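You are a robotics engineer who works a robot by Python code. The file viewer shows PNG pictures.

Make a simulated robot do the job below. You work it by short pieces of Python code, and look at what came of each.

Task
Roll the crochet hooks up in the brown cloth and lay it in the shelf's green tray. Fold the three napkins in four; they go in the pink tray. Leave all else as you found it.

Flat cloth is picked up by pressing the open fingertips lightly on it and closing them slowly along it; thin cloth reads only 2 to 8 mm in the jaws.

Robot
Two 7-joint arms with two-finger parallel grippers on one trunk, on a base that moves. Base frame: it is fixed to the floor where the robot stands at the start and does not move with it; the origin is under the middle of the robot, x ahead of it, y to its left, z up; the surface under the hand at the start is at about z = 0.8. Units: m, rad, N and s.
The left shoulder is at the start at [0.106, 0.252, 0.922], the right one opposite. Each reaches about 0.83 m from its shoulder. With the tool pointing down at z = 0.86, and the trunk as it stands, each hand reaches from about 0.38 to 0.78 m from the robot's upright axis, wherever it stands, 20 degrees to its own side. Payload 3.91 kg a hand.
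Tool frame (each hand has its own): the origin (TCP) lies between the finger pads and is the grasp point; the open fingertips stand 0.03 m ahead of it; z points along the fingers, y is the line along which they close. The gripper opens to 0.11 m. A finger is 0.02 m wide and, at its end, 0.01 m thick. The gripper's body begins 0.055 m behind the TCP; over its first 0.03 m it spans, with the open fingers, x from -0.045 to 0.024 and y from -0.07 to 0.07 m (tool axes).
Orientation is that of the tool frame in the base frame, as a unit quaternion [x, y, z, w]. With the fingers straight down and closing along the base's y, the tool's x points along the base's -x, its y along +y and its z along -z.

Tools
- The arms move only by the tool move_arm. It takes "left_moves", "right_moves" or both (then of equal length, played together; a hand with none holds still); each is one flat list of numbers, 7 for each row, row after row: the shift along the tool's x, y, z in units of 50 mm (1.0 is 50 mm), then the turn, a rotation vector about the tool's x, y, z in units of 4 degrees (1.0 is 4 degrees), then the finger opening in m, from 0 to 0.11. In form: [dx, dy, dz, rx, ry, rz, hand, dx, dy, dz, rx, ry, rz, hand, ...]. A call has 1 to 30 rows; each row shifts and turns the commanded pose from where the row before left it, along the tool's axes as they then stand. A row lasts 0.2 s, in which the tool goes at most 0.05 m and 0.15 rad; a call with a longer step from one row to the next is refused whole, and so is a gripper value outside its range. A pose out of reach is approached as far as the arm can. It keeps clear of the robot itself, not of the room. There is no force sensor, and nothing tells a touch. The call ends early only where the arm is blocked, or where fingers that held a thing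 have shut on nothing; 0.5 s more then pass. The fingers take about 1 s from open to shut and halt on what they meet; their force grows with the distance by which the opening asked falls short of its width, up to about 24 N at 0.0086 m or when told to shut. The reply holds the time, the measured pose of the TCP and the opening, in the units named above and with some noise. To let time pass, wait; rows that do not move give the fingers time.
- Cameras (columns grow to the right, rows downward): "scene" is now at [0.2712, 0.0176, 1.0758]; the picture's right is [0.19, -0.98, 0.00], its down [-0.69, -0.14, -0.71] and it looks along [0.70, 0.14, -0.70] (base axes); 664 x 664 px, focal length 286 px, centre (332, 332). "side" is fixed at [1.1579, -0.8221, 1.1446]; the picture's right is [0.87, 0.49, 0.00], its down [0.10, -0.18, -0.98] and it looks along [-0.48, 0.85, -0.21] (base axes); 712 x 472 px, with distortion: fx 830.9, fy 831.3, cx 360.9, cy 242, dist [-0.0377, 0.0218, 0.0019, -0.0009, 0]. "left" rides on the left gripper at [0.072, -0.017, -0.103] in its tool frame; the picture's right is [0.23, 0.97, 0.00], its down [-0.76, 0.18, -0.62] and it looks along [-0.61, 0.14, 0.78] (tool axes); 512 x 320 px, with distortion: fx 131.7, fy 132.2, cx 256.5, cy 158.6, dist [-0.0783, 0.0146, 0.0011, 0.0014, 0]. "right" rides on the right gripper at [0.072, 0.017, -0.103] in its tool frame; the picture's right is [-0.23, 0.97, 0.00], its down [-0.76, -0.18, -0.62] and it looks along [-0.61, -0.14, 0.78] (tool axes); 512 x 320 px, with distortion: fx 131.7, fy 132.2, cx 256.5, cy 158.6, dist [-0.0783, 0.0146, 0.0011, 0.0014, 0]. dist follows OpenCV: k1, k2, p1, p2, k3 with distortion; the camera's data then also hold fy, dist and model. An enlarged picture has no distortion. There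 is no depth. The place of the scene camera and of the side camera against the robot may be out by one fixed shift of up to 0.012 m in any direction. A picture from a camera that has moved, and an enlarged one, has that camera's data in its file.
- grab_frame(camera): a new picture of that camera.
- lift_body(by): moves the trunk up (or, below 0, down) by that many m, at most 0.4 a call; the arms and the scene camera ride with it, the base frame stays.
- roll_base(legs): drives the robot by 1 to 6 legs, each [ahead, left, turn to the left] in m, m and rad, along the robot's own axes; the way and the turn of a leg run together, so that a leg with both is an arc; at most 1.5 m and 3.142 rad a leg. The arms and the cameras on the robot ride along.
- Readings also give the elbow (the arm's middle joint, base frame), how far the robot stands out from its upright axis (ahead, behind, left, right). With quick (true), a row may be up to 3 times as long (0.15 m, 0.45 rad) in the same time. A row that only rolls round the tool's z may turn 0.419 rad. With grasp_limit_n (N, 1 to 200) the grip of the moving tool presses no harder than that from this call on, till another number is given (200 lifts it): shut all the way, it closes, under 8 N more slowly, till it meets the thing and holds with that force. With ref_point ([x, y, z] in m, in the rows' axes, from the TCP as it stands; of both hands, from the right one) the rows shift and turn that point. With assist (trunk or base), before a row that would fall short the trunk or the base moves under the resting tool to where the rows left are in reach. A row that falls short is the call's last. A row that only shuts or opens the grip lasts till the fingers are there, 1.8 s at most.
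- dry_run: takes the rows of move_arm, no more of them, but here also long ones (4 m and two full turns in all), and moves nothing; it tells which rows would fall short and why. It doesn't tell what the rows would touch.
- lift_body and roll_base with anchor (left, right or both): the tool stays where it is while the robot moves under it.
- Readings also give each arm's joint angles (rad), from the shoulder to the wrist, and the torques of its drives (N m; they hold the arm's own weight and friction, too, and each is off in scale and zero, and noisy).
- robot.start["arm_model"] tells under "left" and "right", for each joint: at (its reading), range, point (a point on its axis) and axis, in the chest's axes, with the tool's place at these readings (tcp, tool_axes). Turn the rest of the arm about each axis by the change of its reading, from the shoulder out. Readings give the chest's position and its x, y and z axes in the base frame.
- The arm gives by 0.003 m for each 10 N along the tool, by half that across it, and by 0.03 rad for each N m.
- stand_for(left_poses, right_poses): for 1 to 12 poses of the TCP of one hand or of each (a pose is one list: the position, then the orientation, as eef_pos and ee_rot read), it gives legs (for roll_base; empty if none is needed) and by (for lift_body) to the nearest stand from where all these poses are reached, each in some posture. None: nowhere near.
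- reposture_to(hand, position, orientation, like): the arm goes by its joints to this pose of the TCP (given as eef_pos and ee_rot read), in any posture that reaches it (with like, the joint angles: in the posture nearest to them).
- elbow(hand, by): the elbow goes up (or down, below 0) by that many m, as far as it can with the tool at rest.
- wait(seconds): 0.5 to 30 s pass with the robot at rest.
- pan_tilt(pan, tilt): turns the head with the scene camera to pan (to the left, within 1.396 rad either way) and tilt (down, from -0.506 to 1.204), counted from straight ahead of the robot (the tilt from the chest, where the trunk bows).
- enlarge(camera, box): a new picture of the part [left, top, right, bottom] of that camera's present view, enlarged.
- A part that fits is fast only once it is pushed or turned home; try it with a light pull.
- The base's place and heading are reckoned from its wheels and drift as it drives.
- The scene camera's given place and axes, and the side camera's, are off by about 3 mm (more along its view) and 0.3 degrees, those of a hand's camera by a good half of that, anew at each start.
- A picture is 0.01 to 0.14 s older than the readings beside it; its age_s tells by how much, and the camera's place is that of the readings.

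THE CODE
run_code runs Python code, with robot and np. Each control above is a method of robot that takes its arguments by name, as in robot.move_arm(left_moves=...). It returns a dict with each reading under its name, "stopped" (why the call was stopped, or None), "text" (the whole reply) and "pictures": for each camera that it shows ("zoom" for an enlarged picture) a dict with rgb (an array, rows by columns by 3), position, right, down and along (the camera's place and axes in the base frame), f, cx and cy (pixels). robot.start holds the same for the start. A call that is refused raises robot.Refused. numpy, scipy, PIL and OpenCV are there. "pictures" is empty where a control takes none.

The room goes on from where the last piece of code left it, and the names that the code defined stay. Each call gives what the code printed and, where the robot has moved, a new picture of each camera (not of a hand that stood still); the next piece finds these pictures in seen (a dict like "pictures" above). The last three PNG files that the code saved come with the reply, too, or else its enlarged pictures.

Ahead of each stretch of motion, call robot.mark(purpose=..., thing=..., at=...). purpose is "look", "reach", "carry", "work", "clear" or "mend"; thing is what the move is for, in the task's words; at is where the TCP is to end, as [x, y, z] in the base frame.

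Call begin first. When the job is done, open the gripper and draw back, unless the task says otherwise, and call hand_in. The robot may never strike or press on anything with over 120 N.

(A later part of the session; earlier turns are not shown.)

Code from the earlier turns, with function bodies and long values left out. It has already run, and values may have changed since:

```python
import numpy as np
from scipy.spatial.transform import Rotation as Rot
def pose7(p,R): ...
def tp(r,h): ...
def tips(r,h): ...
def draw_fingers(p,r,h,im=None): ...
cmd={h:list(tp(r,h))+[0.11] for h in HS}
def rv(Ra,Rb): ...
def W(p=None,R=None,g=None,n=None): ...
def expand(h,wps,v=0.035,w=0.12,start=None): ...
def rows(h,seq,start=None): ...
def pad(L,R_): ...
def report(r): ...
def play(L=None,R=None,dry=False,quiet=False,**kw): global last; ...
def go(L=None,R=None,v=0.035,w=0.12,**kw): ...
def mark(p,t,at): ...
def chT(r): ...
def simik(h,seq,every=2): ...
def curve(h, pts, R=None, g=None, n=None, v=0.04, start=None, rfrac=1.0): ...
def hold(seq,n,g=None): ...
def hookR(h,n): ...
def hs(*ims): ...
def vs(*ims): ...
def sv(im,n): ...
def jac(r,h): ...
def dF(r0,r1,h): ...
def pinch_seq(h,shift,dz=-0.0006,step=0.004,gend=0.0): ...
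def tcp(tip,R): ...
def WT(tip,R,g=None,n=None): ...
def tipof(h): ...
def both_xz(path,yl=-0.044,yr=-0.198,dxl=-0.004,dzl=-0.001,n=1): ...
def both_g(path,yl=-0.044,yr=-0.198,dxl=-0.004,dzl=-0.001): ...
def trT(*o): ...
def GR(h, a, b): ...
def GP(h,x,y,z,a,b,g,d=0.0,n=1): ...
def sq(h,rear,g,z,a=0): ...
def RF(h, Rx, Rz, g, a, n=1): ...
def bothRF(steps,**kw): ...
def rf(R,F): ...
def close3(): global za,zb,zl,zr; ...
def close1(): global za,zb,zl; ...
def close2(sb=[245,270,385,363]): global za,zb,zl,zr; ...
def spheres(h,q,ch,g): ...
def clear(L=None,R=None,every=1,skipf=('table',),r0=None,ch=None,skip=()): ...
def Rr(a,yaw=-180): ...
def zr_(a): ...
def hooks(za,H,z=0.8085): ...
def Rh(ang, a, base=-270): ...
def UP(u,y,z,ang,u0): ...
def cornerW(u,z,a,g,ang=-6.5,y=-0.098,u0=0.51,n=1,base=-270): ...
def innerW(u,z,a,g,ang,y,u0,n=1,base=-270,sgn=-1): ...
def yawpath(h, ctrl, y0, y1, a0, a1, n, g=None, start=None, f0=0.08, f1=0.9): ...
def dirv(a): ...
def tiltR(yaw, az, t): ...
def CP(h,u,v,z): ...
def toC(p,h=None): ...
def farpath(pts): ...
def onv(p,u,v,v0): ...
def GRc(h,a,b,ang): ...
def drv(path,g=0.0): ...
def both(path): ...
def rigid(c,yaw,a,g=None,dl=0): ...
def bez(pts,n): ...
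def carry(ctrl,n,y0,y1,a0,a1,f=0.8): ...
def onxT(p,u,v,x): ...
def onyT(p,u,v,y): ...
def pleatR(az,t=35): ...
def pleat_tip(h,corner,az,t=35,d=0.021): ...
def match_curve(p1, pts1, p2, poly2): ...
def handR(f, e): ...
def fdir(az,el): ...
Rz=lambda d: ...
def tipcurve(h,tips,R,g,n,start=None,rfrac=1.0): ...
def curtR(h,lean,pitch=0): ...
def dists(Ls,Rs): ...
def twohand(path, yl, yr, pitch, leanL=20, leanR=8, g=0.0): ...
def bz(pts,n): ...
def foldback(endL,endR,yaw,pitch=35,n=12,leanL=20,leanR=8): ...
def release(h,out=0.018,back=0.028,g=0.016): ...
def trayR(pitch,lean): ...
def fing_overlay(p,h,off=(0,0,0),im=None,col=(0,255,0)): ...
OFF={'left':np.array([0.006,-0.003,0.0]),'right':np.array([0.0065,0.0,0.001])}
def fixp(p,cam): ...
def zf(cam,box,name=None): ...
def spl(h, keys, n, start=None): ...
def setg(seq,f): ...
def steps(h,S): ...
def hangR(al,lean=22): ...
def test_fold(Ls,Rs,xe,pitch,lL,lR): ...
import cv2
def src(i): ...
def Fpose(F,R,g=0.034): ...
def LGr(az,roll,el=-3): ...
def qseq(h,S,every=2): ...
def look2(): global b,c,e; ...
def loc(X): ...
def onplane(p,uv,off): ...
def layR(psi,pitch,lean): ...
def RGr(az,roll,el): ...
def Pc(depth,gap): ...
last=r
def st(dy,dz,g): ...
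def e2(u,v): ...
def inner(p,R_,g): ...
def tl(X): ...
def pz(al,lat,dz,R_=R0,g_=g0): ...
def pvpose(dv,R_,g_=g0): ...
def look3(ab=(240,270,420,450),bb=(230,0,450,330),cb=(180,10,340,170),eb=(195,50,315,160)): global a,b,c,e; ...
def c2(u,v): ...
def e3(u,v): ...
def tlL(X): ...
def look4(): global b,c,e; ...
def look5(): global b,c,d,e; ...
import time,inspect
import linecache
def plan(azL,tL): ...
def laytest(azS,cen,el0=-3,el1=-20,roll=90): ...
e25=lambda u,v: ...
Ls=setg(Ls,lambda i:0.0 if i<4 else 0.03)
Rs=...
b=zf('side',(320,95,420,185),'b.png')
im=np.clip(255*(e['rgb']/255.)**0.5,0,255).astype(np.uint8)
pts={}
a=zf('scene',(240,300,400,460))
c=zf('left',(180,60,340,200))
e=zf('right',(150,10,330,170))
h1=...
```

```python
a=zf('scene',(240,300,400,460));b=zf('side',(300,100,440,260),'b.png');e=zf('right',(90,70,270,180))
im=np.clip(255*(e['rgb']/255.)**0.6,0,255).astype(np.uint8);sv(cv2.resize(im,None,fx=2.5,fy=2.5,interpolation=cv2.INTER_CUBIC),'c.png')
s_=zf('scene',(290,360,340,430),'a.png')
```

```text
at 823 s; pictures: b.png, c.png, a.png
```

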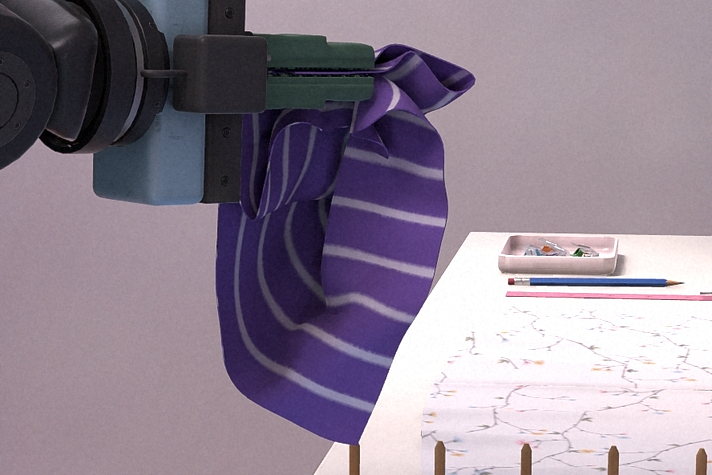

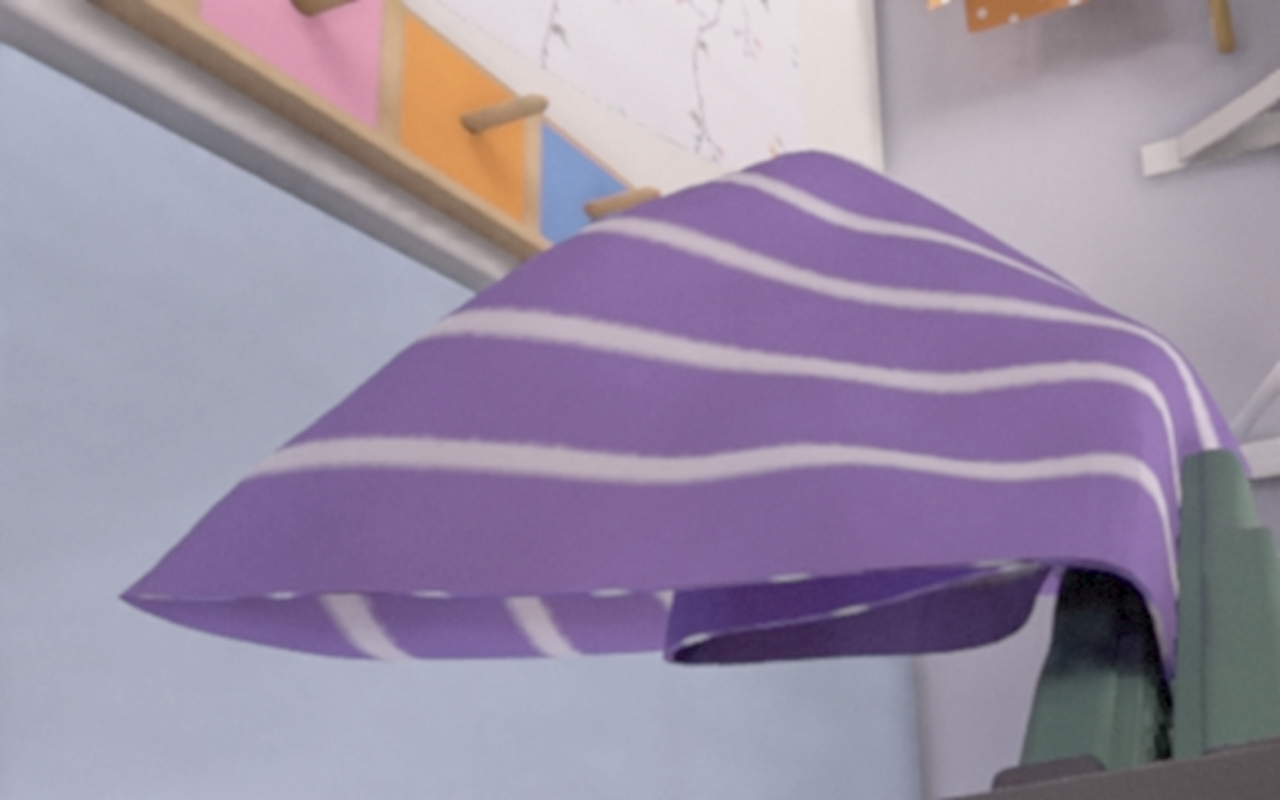

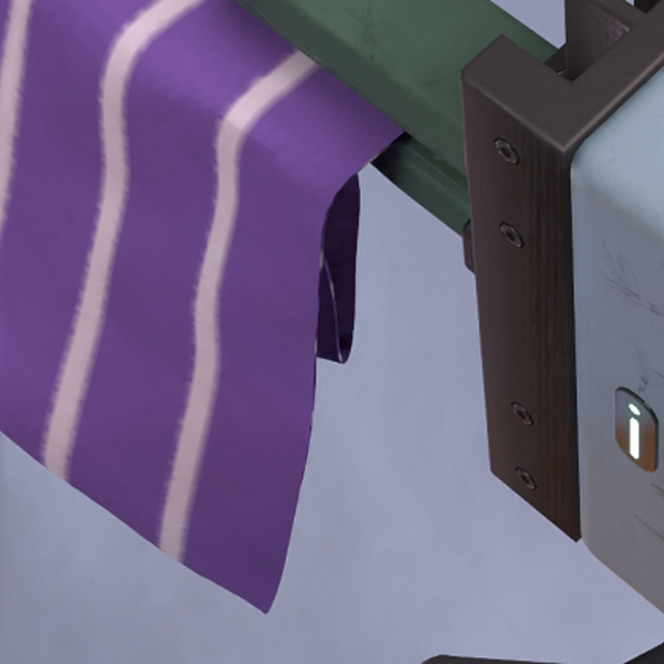

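```python
P,R=tp(last,'right')
for nm,o in {'bend':((a,283,516),e25(122,597)),'bend3':((a,283,516),e25(122,597),(b,232,385)),'corner':((b,358,443),e25(122,597)),'corner2':((b,358,443),e25(200,630)),'s1':((b,372,408),e25(390,658)),'s2':((b,392,362),e25(562,653)),'innerU':((b,255,219),e25(668,658)),'centre':((a,65,318),e25(812,150))}.items():
    X,er=trT(*o);print(nm,X,er,tl(X))
h1=match_curve(b,[(358,443),(330,435),(290,418),(255,402),(232,380)],e,np.array([(122,597),(150,610),(200,630),(260,645),(330,657)])/2.5)
print(tipof('right'))
```

```text
bend [ 0.5791 -0.0674  0.9151] [0.0017, 0.0017] [ 0.0401 -0.1518 -0.0041]
bend3 [ 0.5764 -0.0684  0.9206] [0.0017, 0.0019, 0.0003] [ 0.0415 -0.1465 -0.0069]
corner [ 0.6181 -0.053   0.8811] [0.0184, 0.0184] [ 0.0212 -0.184   0.0345]
corner2 [ 0.6227 -0.0594  0.8842] [0.0144, 0.0144] [ 0.0135 -0.181   0.0327]
s1 [ 0.6348 -0.067   0.9048] [0.0097, 0.0097] [-0.0006 -0.1604  0.0342]
s2 [ 0.6471 -0.0683  0.9286] [0.0068, 0.0068] [-0.0107 -0.1363  0.0404]
innerU [ 0.5899 -0.0879  1.001 ] [0.0014, 0.0014] [ 0.0181 -0.0666 -0.0161]
centre [0.6307 0.0242 0.9963] [0.0009, 0.0009] [ 0.0636 -0.0656  0.0942]
(358, 443) [132. 263.] [ 0.6305 -0.0658  0.8898] [0.0064, 0.0064]
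(330, 435) [132. 263.] [ 0.6211 -0.0688  0.8965] [0.0021, 0.0021]
(290, 418) [109. 259.] [ 0.6041 -0.0709  0.9059] [0.0, 0.0]
(255, 402) [ 68. 247.] [ 0.5872 -0.0695  0.9129] [0.0, 0.0]
(232, 380) [ 49. 239.] [ 0.5766 -0.0701  0.9234] [0.0002, 0.0002]
[ 0.642 -0.062  1.066]
at 823 s; pictures: none, as the robot has not moved
```

```python
tS=tp(last,'right')[0]+0.03*tp(last,'right')[1][:,2]-OFF['right']
K=np.array([0.632,-0.069,0.891]);azR=120;tR1=np.array([0.588,-0.115,1.19])
Kp=tR1+[0.001,-0.001,0]-OFF['right']+Rz(azR-47)@(K-tS);print(Kp)
LG=LGr(-106,0,16)
pre=Kp+OFF['left']-0.035*LG[:,2]+0.004*LG[:,0]
Rs=spl('right',[(10,(0.61,-0.10,1.13),RGr(82,90,-3)),(20,tR1,RGr(azR,90,-3))],28)
Ls=spl('left',[(10,(0.625,0.10,1.10),hangR(-28,48)),(19,(0.615,0.03,1.03),hangR(-78,76)),(28,pre,LG)],28)
steps('left',Ls);steps('right',Rs);q=clear(Ls,Rs);print(q);play(Ls,Rs,dry=True)
```

```text
[ 0.5865 -0.1219  1.0148]
left max step 0.016 rot 0.117
right max step 0.009 rot 0.067
left row 2 unreach 0.006
left row 3 unreach 0.016
left row 4 unreach 0.026
left row 5 unreach 0.033
left row 6 unreach 0.038
left row 7 unreach 0.041
left row 8 unreach 0.040
left row 9 unreach 0.035
left row 10 unreach 0.027
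left row 11 unreach 0.014
{('right', 'shelf'): (np.float64(0.021), 19, 'wrist'), ('right', 'green'): (np.float64(0.025), 19, 'box')} jointmargin {'left': np.float64(0.0), 'right': np.float64(0.24)}
{'left': array([ 0.5926,  0.5255, -0.8651,  1.5086, -0.5443,  1.2201, -1.7842]), 'right': array([ 0.8067,  0.289 , -0.4517,  1.808 , -1.0405,  1.4974, -2.4492])}
28 rows: left hand would fall short: row 4, 5, 6, 7, 8, 9, 10, 11, 12, 13, 14, 15, 16, 17, 18, 19, 20, 21, 22, 23, 25 (row 4: joint 4 at its end (1 is at the shoulder); short by 0.006 m and 0.087 rad; another posture of the arm reaches the last pose; with assist the robot looks for a place from which the rows are in reach)
at 823 s; pictures: scene, side
```

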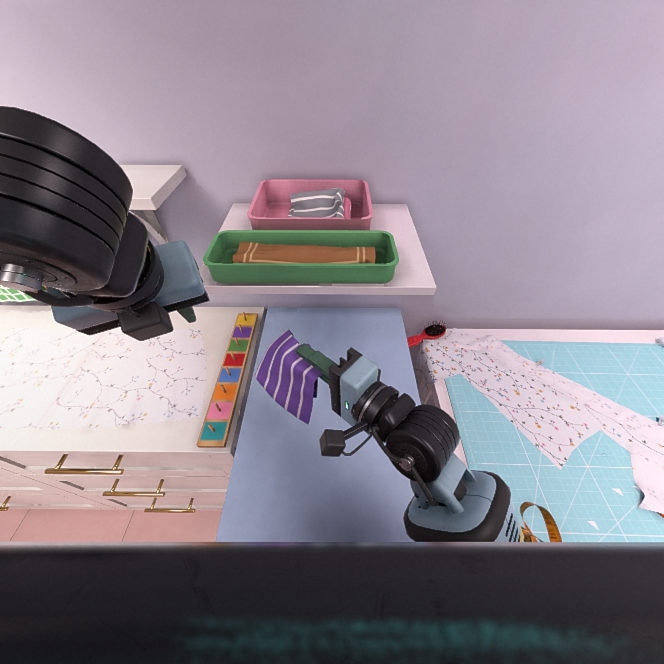

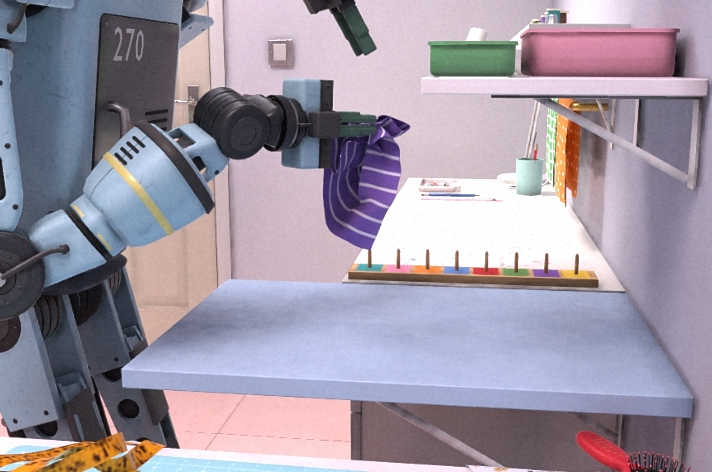

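```python
Ls=spl('left',[(10,(0.645,0.075,1.05),hangR(-38,30)),(19,(0.63,0.015,1.005),hangR(-90,64)),(28,pre,LG)],28)
steps('left',Ls);q=clear(Ls,Rs);print(q);play(Ls,Rs,dry=True)
```

```text
left max step 0.014 rot 0.129
{('left', 'shelf'): (np.float64(0.029), 14, 'body'), ('right', 'shelf'): (np.float64(0.021), 19, 'wrist'), ('right', 'green'): (np.float64(0.025), 19, 'box')} jointmargin {'left': np.float64(0.06), 'right': np.float64(0.24)}
{'left': array([ 0.6773,  0.5784, -1.0117,  1.5086, -0.4152,  1.1757, -1.8759]), 'right': array([ 0.8067,  0.289 , -0.4517,  1.808 , -1.0405,  1.4974, -2.4492])}
28 rows: every row is in reach
at 823 s; pictures: scene, side
```

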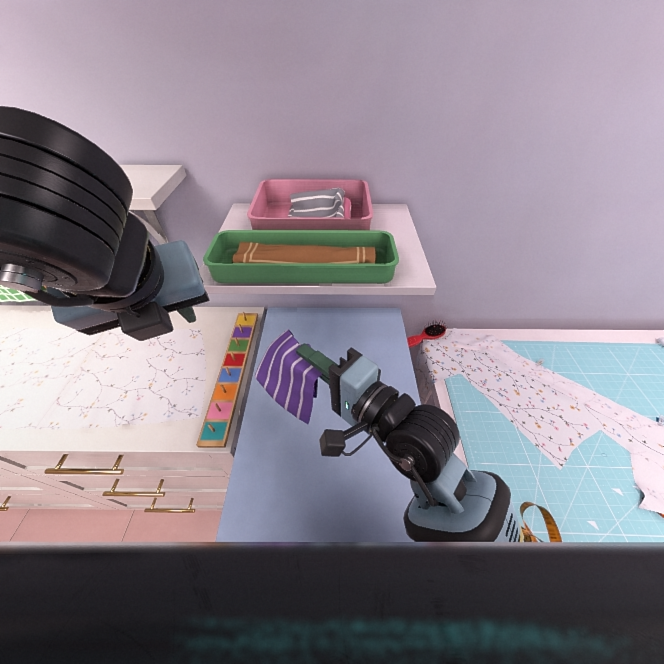

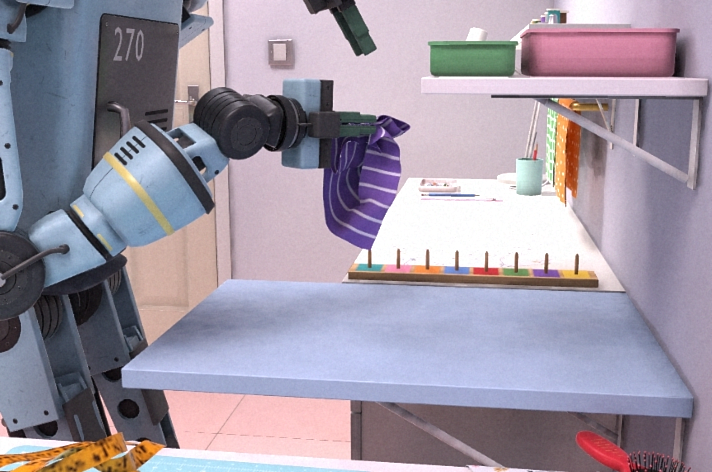

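```python
mark('mend','purple napkin corner',Ls[-1][0])
r=play(Ls,Rs);time.sleep(2)
look3((240,290,420,470),(230,0,450,260),(190,40,330,170),(60,60,280,200))
```

```text
l P [ 0.6096 -0.0624  1.0026] err [-0.4  1.4  1.9] rot0.4 g 0.0305 q [ 0.9   0.66 -1.37  1.51 -0.1   1.12 -2.1 ] elb [0.46 0.32 1.06]
r P [ 0.6048 -0.1428  1.1918] err [ 1.8 -1.9  0.2] rot0.5 g 0.0025 q [ 0.86  0.37 -0.55  1.79 -0.96  1.43 -2.51] elb [ 0.49 -0.47  1.04]
at 829 s; pictures: scene, right, left, side, a.png, b.png, c.png
```

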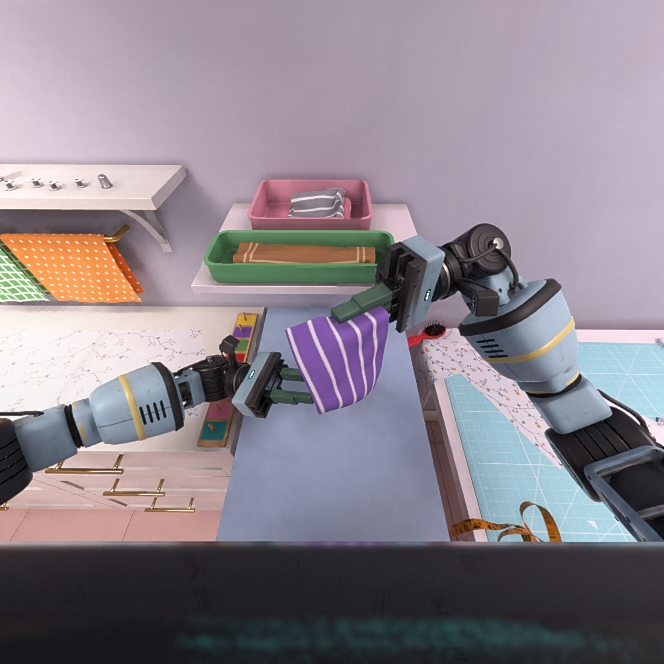

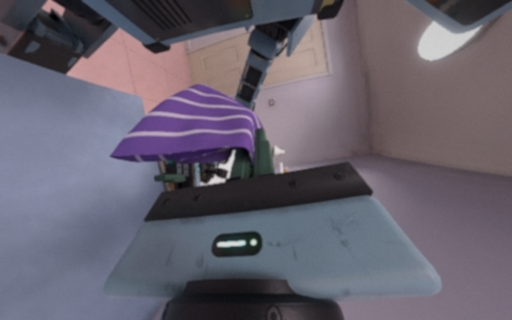

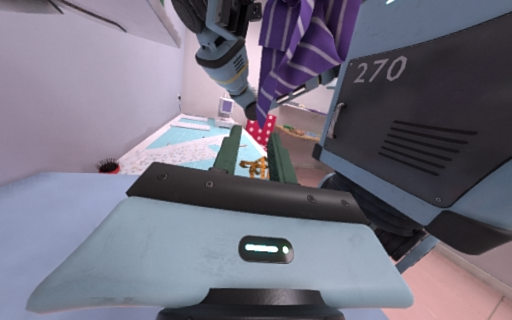

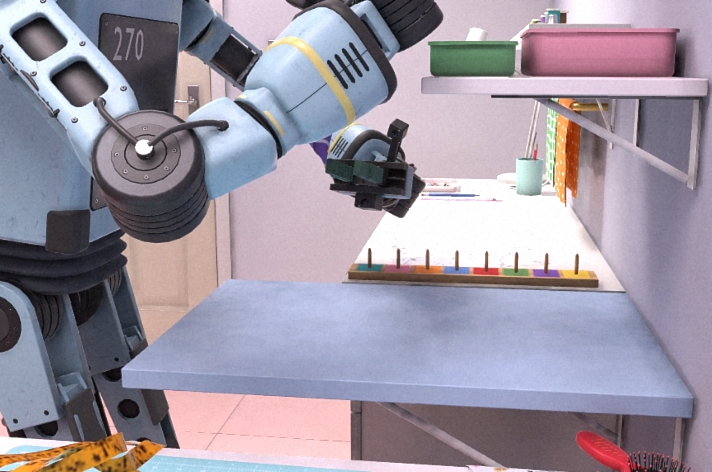

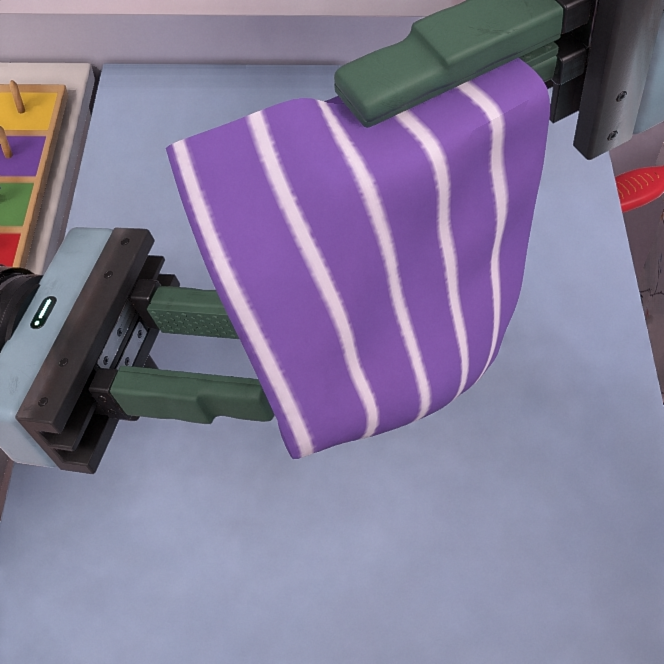

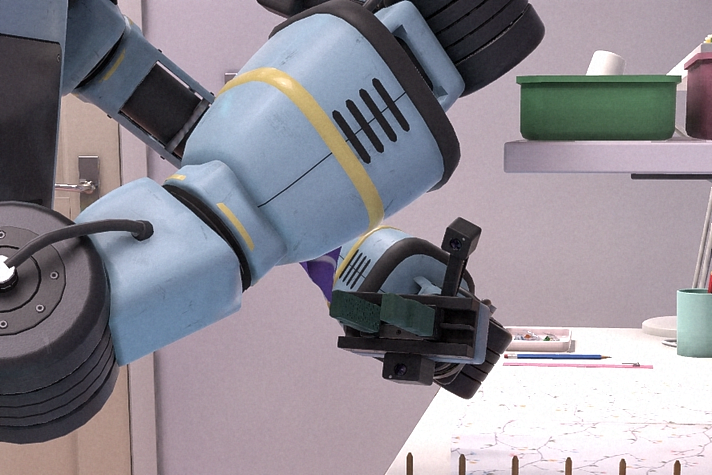

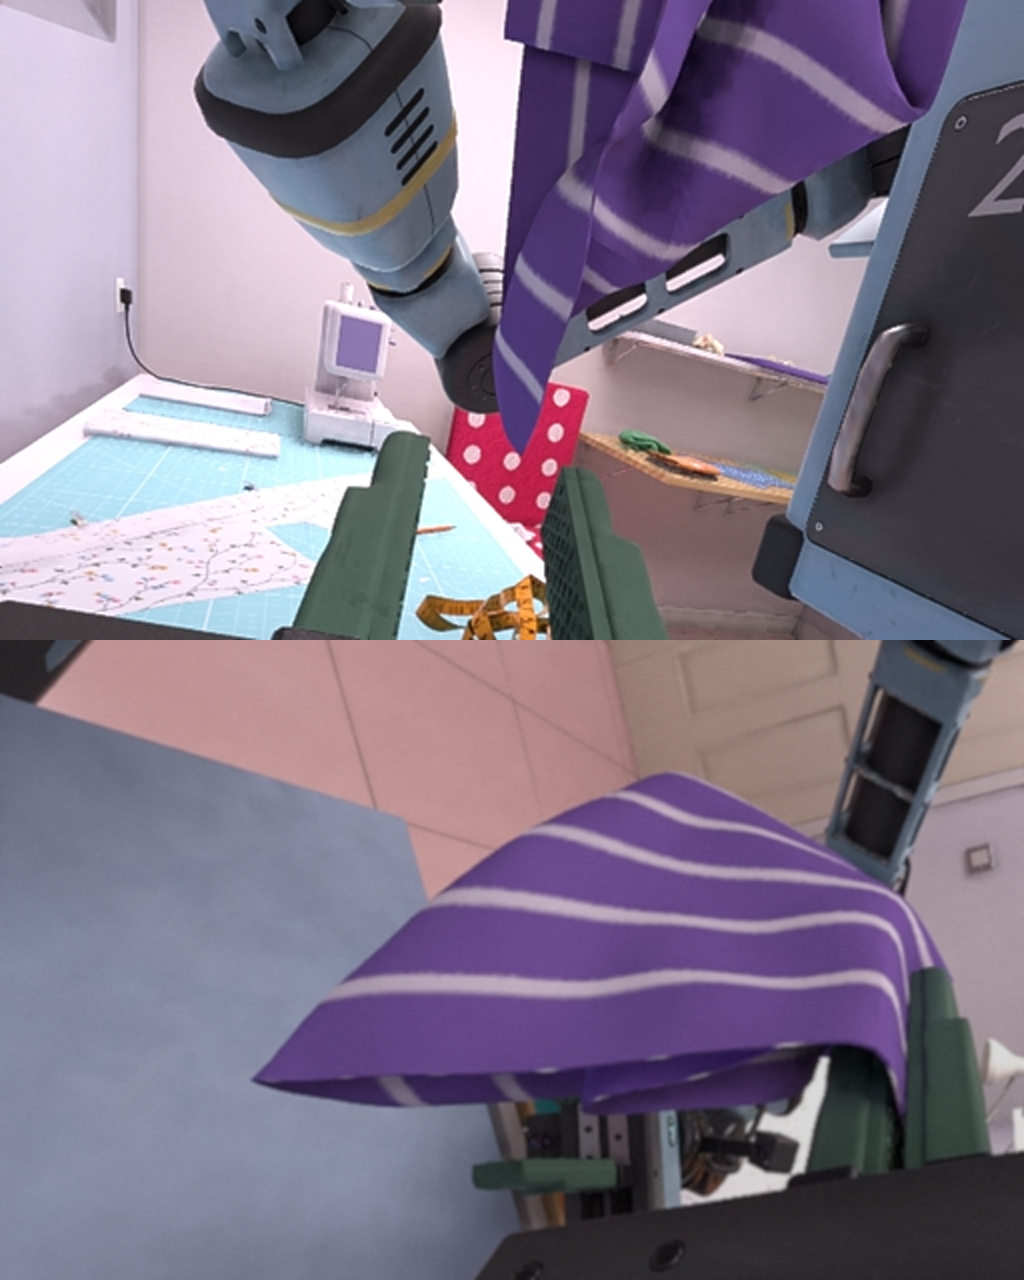

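```python
b=zf('side',(295,125,375,195),'b.png');c=zf('left',(225,70,305,140));e=zf('right',(100,120,200,185))
sv(vs(cv2.resize(c['rgb'],None,fx=2,fy=2,interpolation=cv2.INTER_CUBIC),cv2.resize(e['rgb'],None,fx=2,fy=2,interpolation=cv2.INTER_CUBIC)),'c.png')
```

```text
at 829 s; pictures: b.png, c.png
```

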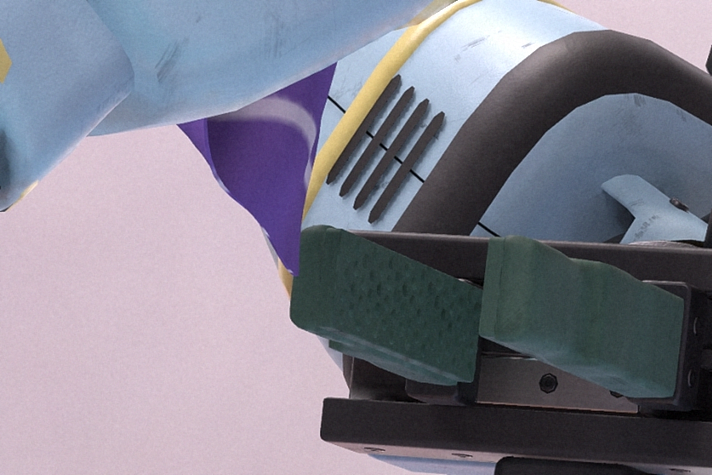

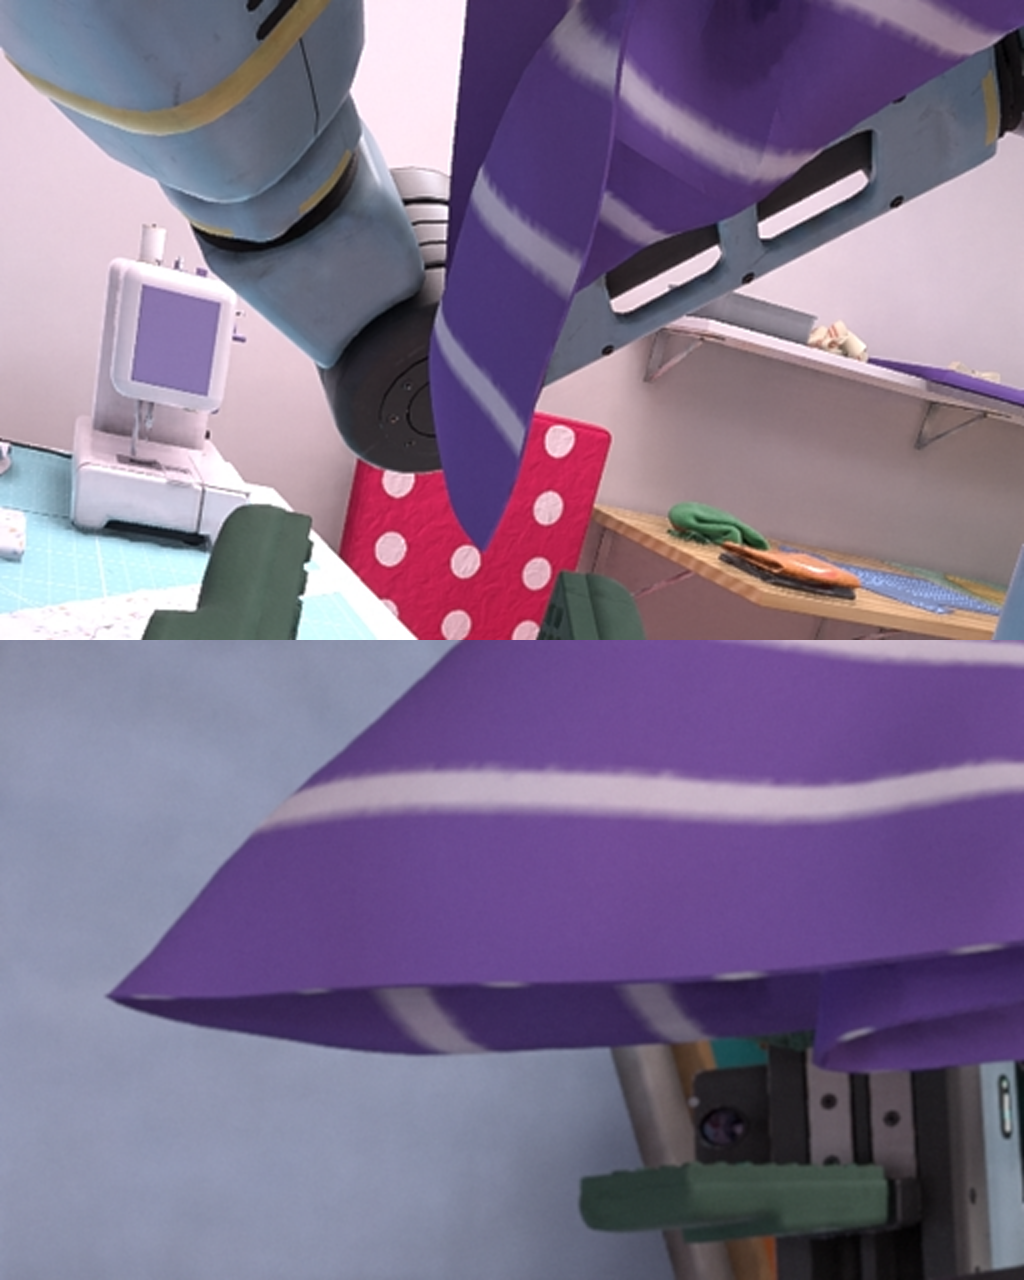

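```python
P,R=tp(last,'left')
X,er=trT(c2(485,550),(b,297,279));print('corner',X,er,tlL(X));K=X
X,er=trT(c2(522,447),(b,313,150));print('s1 short end',X,er,tlL(X))
X,er=trT(c2(562,573),(b,349,232));print('near pad tip top',X,er,tlL(X))
X,er=trT(c2(310,516),(b,490,238));print('far pad tip top',X,er,tlL(X))
h1=match_curve(b,[(280,262),(262,226),(230,195),(212,168)],c,np.array([(485,550),(465,520),(448,480),(436,420),(432,370),(438,310),(448,260),(452,150)])/2)
print(np.array([tlL(x) for x in h1]))
h2=match_curve(b,[(300,235),(308,180),(322,115),(335,66)],c,np.array([(485,550),(510,500),(525,440),(545,370),(580,280),(605,180)])/2)
print(np.array([tlL(x) for x in h2]))
X,er=trT(e3(108,997),c2(440,300));print('bend',X,er,tlL(X))
```

```text
corner [ 0.5812 -0.1108  1.016 ] [0.0013, 0.0013] [-0.0029  0.0075  0.0572]
s1 short end [ 0.5835 -0.0986  1.0364] [0.0026, 0.0026] [0.0202 0.0086 0.051 ]
near pad tip top [ 0.5858 -0.0755  1.021 ] [0.0008, 0.0008] [0.0119 0.0127 0.0248]
far pad tip top [ 0.6159 -0.0857  1.0212] [0.0007, 0.0007] [ 0.0117 -0.019   0.0263]
(280, 262) [233. 261.] [ 0.5802 -0.1213  1.0193] [0.0, 0.0]
(262, 226) [221. 223.] [ 0.5802 -0.1399  1.0284] [0.0, 0.0]
(230, 195) [217. 197.] [ 0.5773 -0.1567  1.0358] [0.0001, 0.0001]
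(212, 168) [217. 179.] [ 0.5757 -0.1657  1.0417] [0.0001, 0.0001]
[[-0.0026  0.0055  0.0679]
 [ 0.001   0.0005  0.0877]
 [ 0.0034 -0.0013  0.1061]
 [ 0.0064 -0.0022  0.1165]]
(300, 235) [250. 260.] [ 0.5815 -0.1059  1.0228] [0.0001, 0.0001]
(308, 180) [261. 225.] [ 0.5825 -0.102   1.0333] [0.0, 0.0]
(322, 115) [275. 180.] [ 0.5844 -0.0965  1.0455] [0.0, 0.0]
(335, 66) [289. 142.] [ 0.586  -0.09    1.0547] [0.0, 0.0]
[[0.005  0.0085 0.0545]
 [0.0162 0.0087 0.0536]
 [0.0296 0.0084 0.0514]
 [0.0403 0.0087 0.0476]]
bend [ 0.575  -0.1752  1.0517] [0.0015, 0.0015] [ 0.0134 -0.0041  0.1282]
at 829 s; pictures: none, as the robot has not moved
```

```python
P0,R0,g0=cmd['left']
Kc=P0+R0@np.array([-0.006,0.0100,0.0605])
RG=R0@Rot.from_rotvec(np.radians([6,6,0])).as_matrix();print(R0.T@RG[:,2])
Pg=Kc-RG@np.array([-0.0055,0.0,0.008])
Ls=curve('left',[Pg-0.03*RG[:,2],Pg],RG,0.026,6)
clear(Ls,None)
mark('reach','purple napkin corner',Pg)
r=play(Ls,None)
b=zf('side',(285,115,365,195),'b.png');c=zf('left',(220,95,300,165));e=zf('right',(100,120,200,185))
sv(vs(cv2.resize(c['rgb'],None,fx=2,fy=2,interpolation=cv2.INTER_CUBIC),cv2.resize(e['rgb'],None,fx=2,fy=2,interpolation=cv2.INTER_CUBIC)),'c.png')
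```

```text
[ 0.1043 -0.1043  0.9891]
{} jointmargin {'left': np.float64(0.88)}
l P [ 0.5847 -0.1079  1.0164] err [-1.   1.3  2.7] rot0.5 g 0.0274 q [ 0.77  0.61 -1.3   1.65 -0.04  0.92 -2.19] elb [0.44 0.31 1.03]
r P [ 0.6045 -0.1427  1.1921] err [ 1.5 -1.7  0.5] rot0.5 g 0.0025 q [ 0.86  0.37 -0.55  1.79 -0.96  1.43 -2.51] elb [ 0.49 -0.47  1.04]
at 831 s; pictures: scene, left, side, b.png, c.png
```

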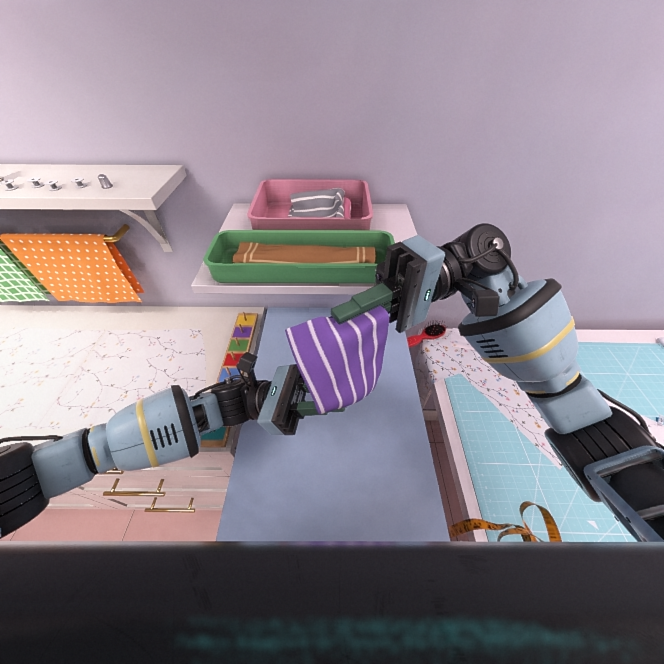

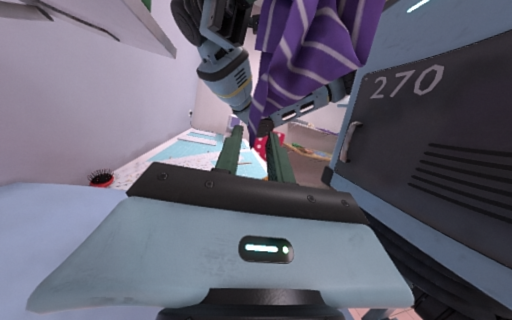

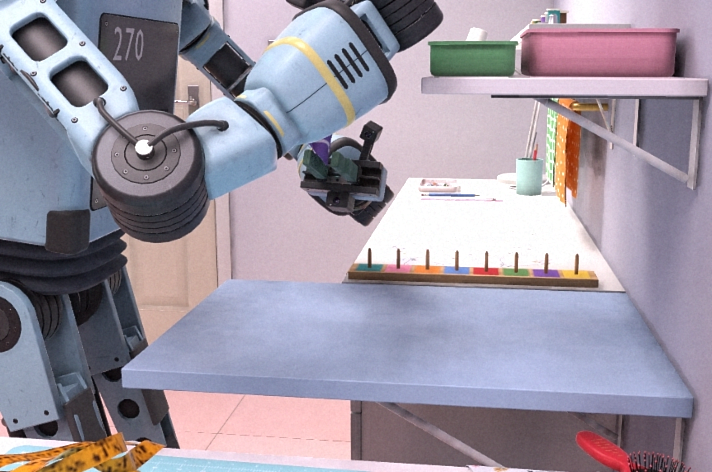

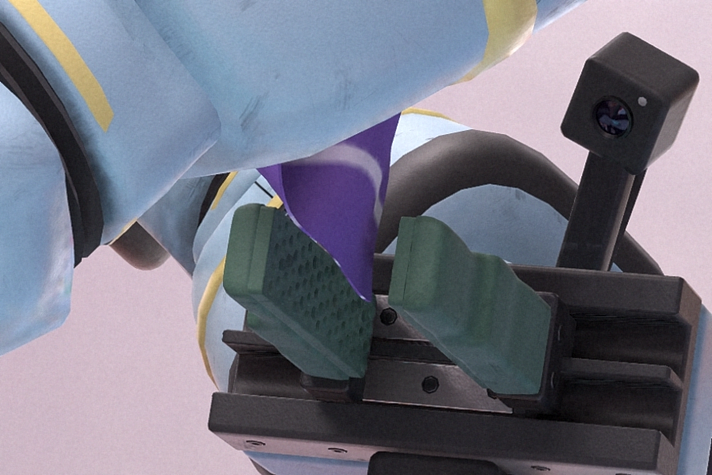

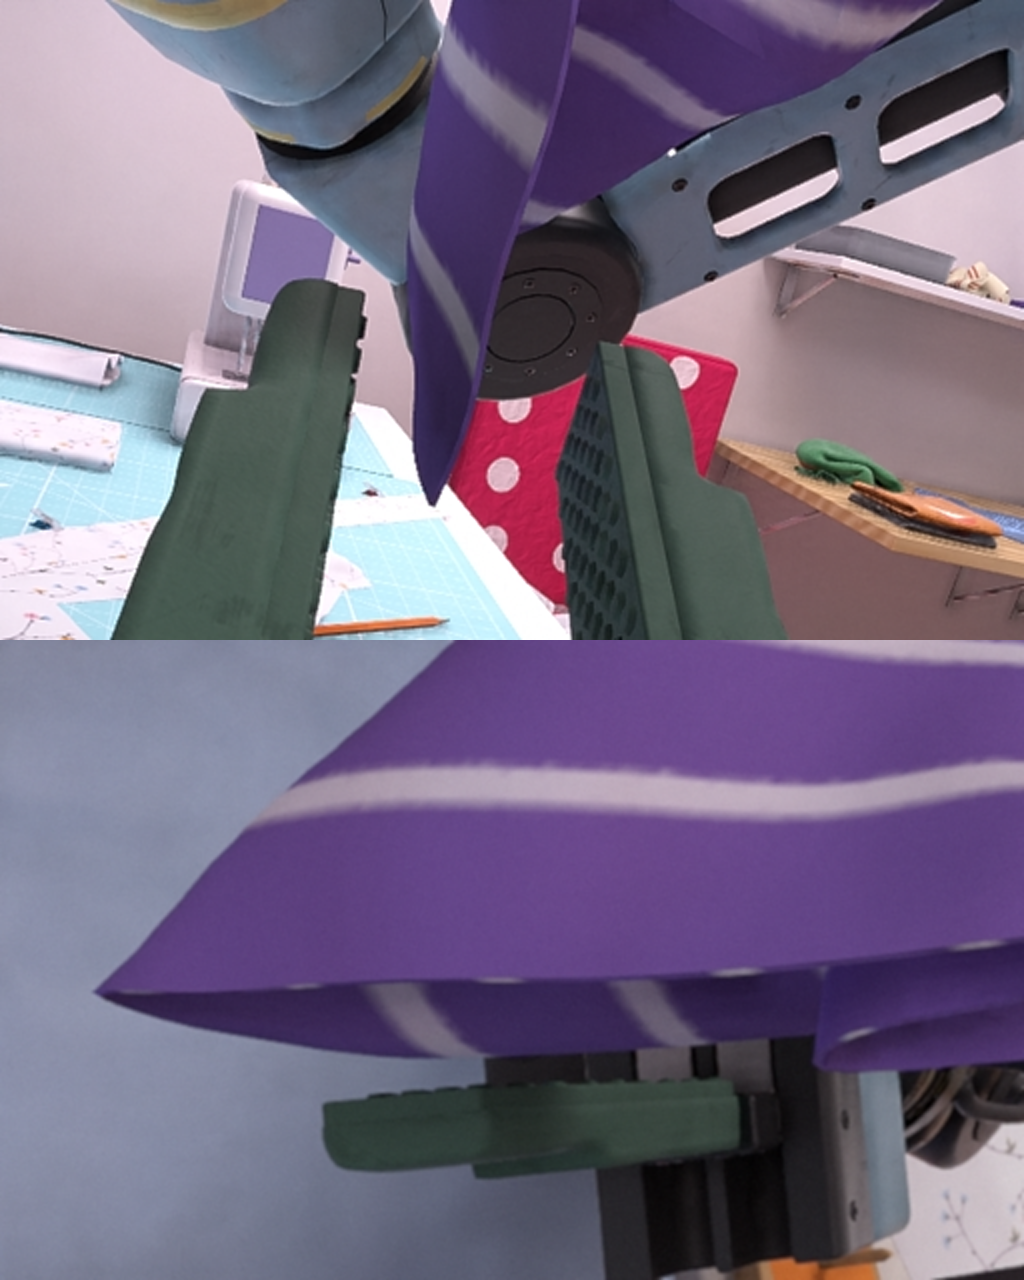

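```python
P,R=tp(last,'left')
X,er=trT(c2(433,506),(b,372,305));print('corner',X,er,tlL(X))
X,er=trT(c2(600,343),(b,272,208));print('near pad tip top',X,er,tlL(X))
X,er=trT(c2(364,292),(b,402,218));print('far pad tip top',X,er,tlL(X))
```

```text
corner [ 0.5832 -0.1133  1.0158] [0.0013, 0.0013] [-0.0032 -0.0059  0.0069]
near pad tip top [ 0.5637 -0.1248  1.0378] [0.0005, 0.0005] [0.011  0.0121 0.0285]
far pad tip top [ 0.5931 -0.1281  1.0366] [0.0008, 0.0008] [ 0.0116 -0.0174  0.0267]
at 831 s; pictures: none, as the robot has not moved
```

```python
P0,R0,g0=cmd['left']
Ls=[(P0+R0@[0,-0.001,0],R0,0.014),(P0+R0@[0,-0.002,0],R0,0.0),(P0+R0@[0,-0.002,0],R0,0.0),(P0+R0@[0,-0.002,0],R0,0.0)]
r=play(Ls,None)
ks=sorted(int(k[4:]) for k in linecache.cache if k.startswith('code') and k[4:].isdigit())
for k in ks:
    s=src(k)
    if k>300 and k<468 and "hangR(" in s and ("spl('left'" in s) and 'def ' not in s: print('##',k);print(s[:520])
```

```text
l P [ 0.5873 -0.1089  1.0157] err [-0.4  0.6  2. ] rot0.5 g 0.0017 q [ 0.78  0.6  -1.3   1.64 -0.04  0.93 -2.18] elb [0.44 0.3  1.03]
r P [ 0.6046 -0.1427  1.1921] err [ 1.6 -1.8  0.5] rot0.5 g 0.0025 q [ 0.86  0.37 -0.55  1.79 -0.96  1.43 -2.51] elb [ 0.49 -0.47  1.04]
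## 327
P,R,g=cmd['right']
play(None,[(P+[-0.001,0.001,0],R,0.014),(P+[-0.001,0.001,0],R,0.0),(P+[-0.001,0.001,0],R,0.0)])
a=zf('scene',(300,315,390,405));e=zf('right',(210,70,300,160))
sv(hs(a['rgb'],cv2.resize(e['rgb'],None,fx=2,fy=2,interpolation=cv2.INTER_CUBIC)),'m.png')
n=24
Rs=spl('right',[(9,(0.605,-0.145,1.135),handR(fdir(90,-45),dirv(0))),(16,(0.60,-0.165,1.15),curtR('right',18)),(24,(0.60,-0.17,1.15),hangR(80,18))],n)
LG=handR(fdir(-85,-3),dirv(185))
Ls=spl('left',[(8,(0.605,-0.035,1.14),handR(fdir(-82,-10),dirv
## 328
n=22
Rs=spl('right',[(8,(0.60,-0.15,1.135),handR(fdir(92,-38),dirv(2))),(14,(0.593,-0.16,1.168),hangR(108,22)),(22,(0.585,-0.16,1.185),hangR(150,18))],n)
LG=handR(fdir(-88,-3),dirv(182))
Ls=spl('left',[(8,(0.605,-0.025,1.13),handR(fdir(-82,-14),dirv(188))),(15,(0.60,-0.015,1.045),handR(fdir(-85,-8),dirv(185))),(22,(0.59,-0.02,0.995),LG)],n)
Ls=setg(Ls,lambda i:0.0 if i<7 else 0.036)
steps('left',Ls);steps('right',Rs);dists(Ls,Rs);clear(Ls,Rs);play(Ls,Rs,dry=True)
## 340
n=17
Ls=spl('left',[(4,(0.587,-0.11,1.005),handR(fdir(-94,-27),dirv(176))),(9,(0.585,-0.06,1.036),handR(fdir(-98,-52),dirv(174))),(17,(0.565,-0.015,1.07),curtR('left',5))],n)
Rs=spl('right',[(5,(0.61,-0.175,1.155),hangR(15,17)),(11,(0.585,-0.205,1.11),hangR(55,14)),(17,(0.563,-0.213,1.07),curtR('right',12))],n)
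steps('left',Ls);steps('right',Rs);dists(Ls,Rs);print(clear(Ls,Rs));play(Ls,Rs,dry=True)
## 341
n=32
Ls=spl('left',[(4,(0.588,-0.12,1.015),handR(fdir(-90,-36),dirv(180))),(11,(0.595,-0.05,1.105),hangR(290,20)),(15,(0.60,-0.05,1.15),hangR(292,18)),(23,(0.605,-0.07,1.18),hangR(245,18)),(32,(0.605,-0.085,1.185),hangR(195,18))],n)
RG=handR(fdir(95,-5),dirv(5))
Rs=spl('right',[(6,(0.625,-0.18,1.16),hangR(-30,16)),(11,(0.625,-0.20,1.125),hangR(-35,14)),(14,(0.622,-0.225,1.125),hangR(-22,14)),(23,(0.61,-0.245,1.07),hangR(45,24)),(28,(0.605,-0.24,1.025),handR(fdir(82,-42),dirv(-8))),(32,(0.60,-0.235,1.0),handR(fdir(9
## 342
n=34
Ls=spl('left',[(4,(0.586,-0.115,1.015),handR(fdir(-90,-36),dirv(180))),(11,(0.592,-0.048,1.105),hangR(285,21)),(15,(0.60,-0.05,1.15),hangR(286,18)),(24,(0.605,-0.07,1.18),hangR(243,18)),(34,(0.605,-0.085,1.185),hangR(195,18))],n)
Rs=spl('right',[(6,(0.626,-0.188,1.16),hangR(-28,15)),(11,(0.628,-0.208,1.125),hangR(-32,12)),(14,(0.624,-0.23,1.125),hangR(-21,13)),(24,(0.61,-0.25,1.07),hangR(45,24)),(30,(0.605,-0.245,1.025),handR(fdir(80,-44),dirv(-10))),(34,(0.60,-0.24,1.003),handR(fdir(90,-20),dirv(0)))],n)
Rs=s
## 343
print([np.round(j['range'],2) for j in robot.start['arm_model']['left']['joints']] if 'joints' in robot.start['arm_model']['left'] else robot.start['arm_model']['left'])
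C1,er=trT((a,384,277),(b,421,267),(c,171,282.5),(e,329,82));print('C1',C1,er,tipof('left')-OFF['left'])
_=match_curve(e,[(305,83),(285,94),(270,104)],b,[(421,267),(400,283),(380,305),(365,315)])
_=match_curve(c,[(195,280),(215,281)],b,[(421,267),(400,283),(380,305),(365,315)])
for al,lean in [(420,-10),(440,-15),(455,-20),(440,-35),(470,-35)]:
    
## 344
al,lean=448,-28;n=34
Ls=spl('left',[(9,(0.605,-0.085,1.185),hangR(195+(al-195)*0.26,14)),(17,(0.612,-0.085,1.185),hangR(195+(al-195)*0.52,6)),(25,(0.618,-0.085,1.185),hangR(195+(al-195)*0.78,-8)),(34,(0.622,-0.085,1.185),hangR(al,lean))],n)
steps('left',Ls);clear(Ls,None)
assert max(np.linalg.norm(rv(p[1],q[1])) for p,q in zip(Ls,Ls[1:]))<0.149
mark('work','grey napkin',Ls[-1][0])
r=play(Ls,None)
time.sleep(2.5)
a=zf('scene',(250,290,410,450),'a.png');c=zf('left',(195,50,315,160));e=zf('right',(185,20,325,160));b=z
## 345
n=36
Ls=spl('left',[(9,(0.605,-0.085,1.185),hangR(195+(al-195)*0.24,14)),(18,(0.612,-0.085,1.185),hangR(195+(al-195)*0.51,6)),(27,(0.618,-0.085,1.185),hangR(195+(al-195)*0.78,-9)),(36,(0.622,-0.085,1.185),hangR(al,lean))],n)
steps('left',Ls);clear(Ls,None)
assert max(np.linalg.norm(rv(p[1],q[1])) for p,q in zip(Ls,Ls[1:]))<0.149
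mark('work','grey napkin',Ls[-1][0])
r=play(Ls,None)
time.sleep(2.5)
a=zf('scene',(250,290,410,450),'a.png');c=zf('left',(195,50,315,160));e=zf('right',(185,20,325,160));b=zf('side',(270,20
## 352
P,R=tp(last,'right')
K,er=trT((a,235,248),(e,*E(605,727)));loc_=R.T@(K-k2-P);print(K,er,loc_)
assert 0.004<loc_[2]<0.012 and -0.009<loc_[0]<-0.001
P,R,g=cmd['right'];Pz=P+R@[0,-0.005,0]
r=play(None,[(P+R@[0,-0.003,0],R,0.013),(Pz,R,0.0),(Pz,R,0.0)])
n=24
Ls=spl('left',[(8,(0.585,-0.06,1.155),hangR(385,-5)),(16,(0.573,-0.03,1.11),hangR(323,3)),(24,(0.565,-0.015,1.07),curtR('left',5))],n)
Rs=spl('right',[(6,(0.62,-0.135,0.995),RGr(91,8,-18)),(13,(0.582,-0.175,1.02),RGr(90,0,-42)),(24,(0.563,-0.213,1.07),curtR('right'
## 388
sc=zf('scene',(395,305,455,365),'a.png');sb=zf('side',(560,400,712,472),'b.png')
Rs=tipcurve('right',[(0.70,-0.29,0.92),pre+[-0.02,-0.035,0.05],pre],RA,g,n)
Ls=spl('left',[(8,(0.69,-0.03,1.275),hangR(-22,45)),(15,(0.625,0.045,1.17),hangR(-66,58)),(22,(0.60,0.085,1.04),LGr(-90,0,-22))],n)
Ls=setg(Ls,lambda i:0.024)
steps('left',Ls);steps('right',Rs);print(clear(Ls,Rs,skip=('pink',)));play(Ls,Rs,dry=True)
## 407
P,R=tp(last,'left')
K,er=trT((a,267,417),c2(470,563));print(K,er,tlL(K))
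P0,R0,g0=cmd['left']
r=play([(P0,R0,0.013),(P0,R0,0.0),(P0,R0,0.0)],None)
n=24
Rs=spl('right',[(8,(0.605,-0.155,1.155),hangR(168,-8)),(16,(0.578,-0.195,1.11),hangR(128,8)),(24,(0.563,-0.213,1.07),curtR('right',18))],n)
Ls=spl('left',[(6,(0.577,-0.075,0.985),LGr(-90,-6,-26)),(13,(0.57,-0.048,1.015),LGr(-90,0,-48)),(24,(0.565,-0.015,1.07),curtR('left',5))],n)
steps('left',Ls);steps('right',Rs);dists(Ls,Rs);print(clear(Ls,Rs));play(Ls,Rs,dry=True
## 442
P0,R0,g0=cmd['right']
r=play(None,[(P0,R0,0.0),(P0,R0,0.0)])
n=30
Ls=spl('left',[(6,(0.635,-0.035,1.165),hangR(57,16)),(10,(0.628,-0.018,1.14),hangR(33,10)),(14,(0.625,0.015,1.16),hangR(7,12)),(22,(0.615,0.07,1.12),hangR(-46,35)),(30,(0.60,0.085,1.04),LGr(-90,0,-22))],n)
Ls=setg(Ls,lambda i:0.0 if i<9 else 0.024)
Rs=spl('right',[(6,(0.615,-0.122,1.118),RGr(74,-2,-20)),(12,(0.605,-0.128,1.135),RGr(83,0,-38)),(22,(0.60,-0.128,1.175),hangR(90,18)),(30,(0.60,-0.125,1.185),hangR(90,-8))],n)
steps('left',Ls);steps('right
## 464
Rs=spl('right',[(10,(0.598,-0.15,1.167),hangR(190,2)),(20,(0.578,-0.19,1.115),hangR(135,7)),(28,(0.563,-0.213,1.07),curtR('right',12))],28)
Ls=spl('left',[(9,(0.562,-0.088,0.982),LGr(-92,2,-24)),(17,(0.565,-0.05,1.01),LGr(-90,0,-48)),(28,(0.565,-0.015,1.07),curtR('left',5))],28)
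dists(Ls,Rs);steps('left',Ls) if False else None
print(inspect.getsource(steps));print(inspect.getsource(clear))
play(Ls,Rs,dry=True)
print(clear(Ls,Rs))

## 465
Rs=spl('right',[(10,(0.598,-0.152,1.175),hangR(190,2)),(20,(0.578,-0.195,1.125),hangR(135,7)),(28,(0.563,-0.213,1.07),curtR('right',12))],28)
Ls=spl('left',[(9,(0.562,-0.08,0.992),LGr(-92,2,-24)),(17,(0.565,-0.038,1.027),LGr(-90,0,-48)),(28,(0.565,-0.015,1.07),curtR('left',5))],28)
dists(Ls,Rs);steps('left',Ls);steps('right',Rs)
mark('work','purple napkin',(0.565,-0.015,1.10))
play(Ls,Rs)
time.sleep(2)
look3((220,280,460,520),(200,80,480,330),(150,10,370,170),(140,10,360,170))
at 832 s; pictures: scene, left, side
```

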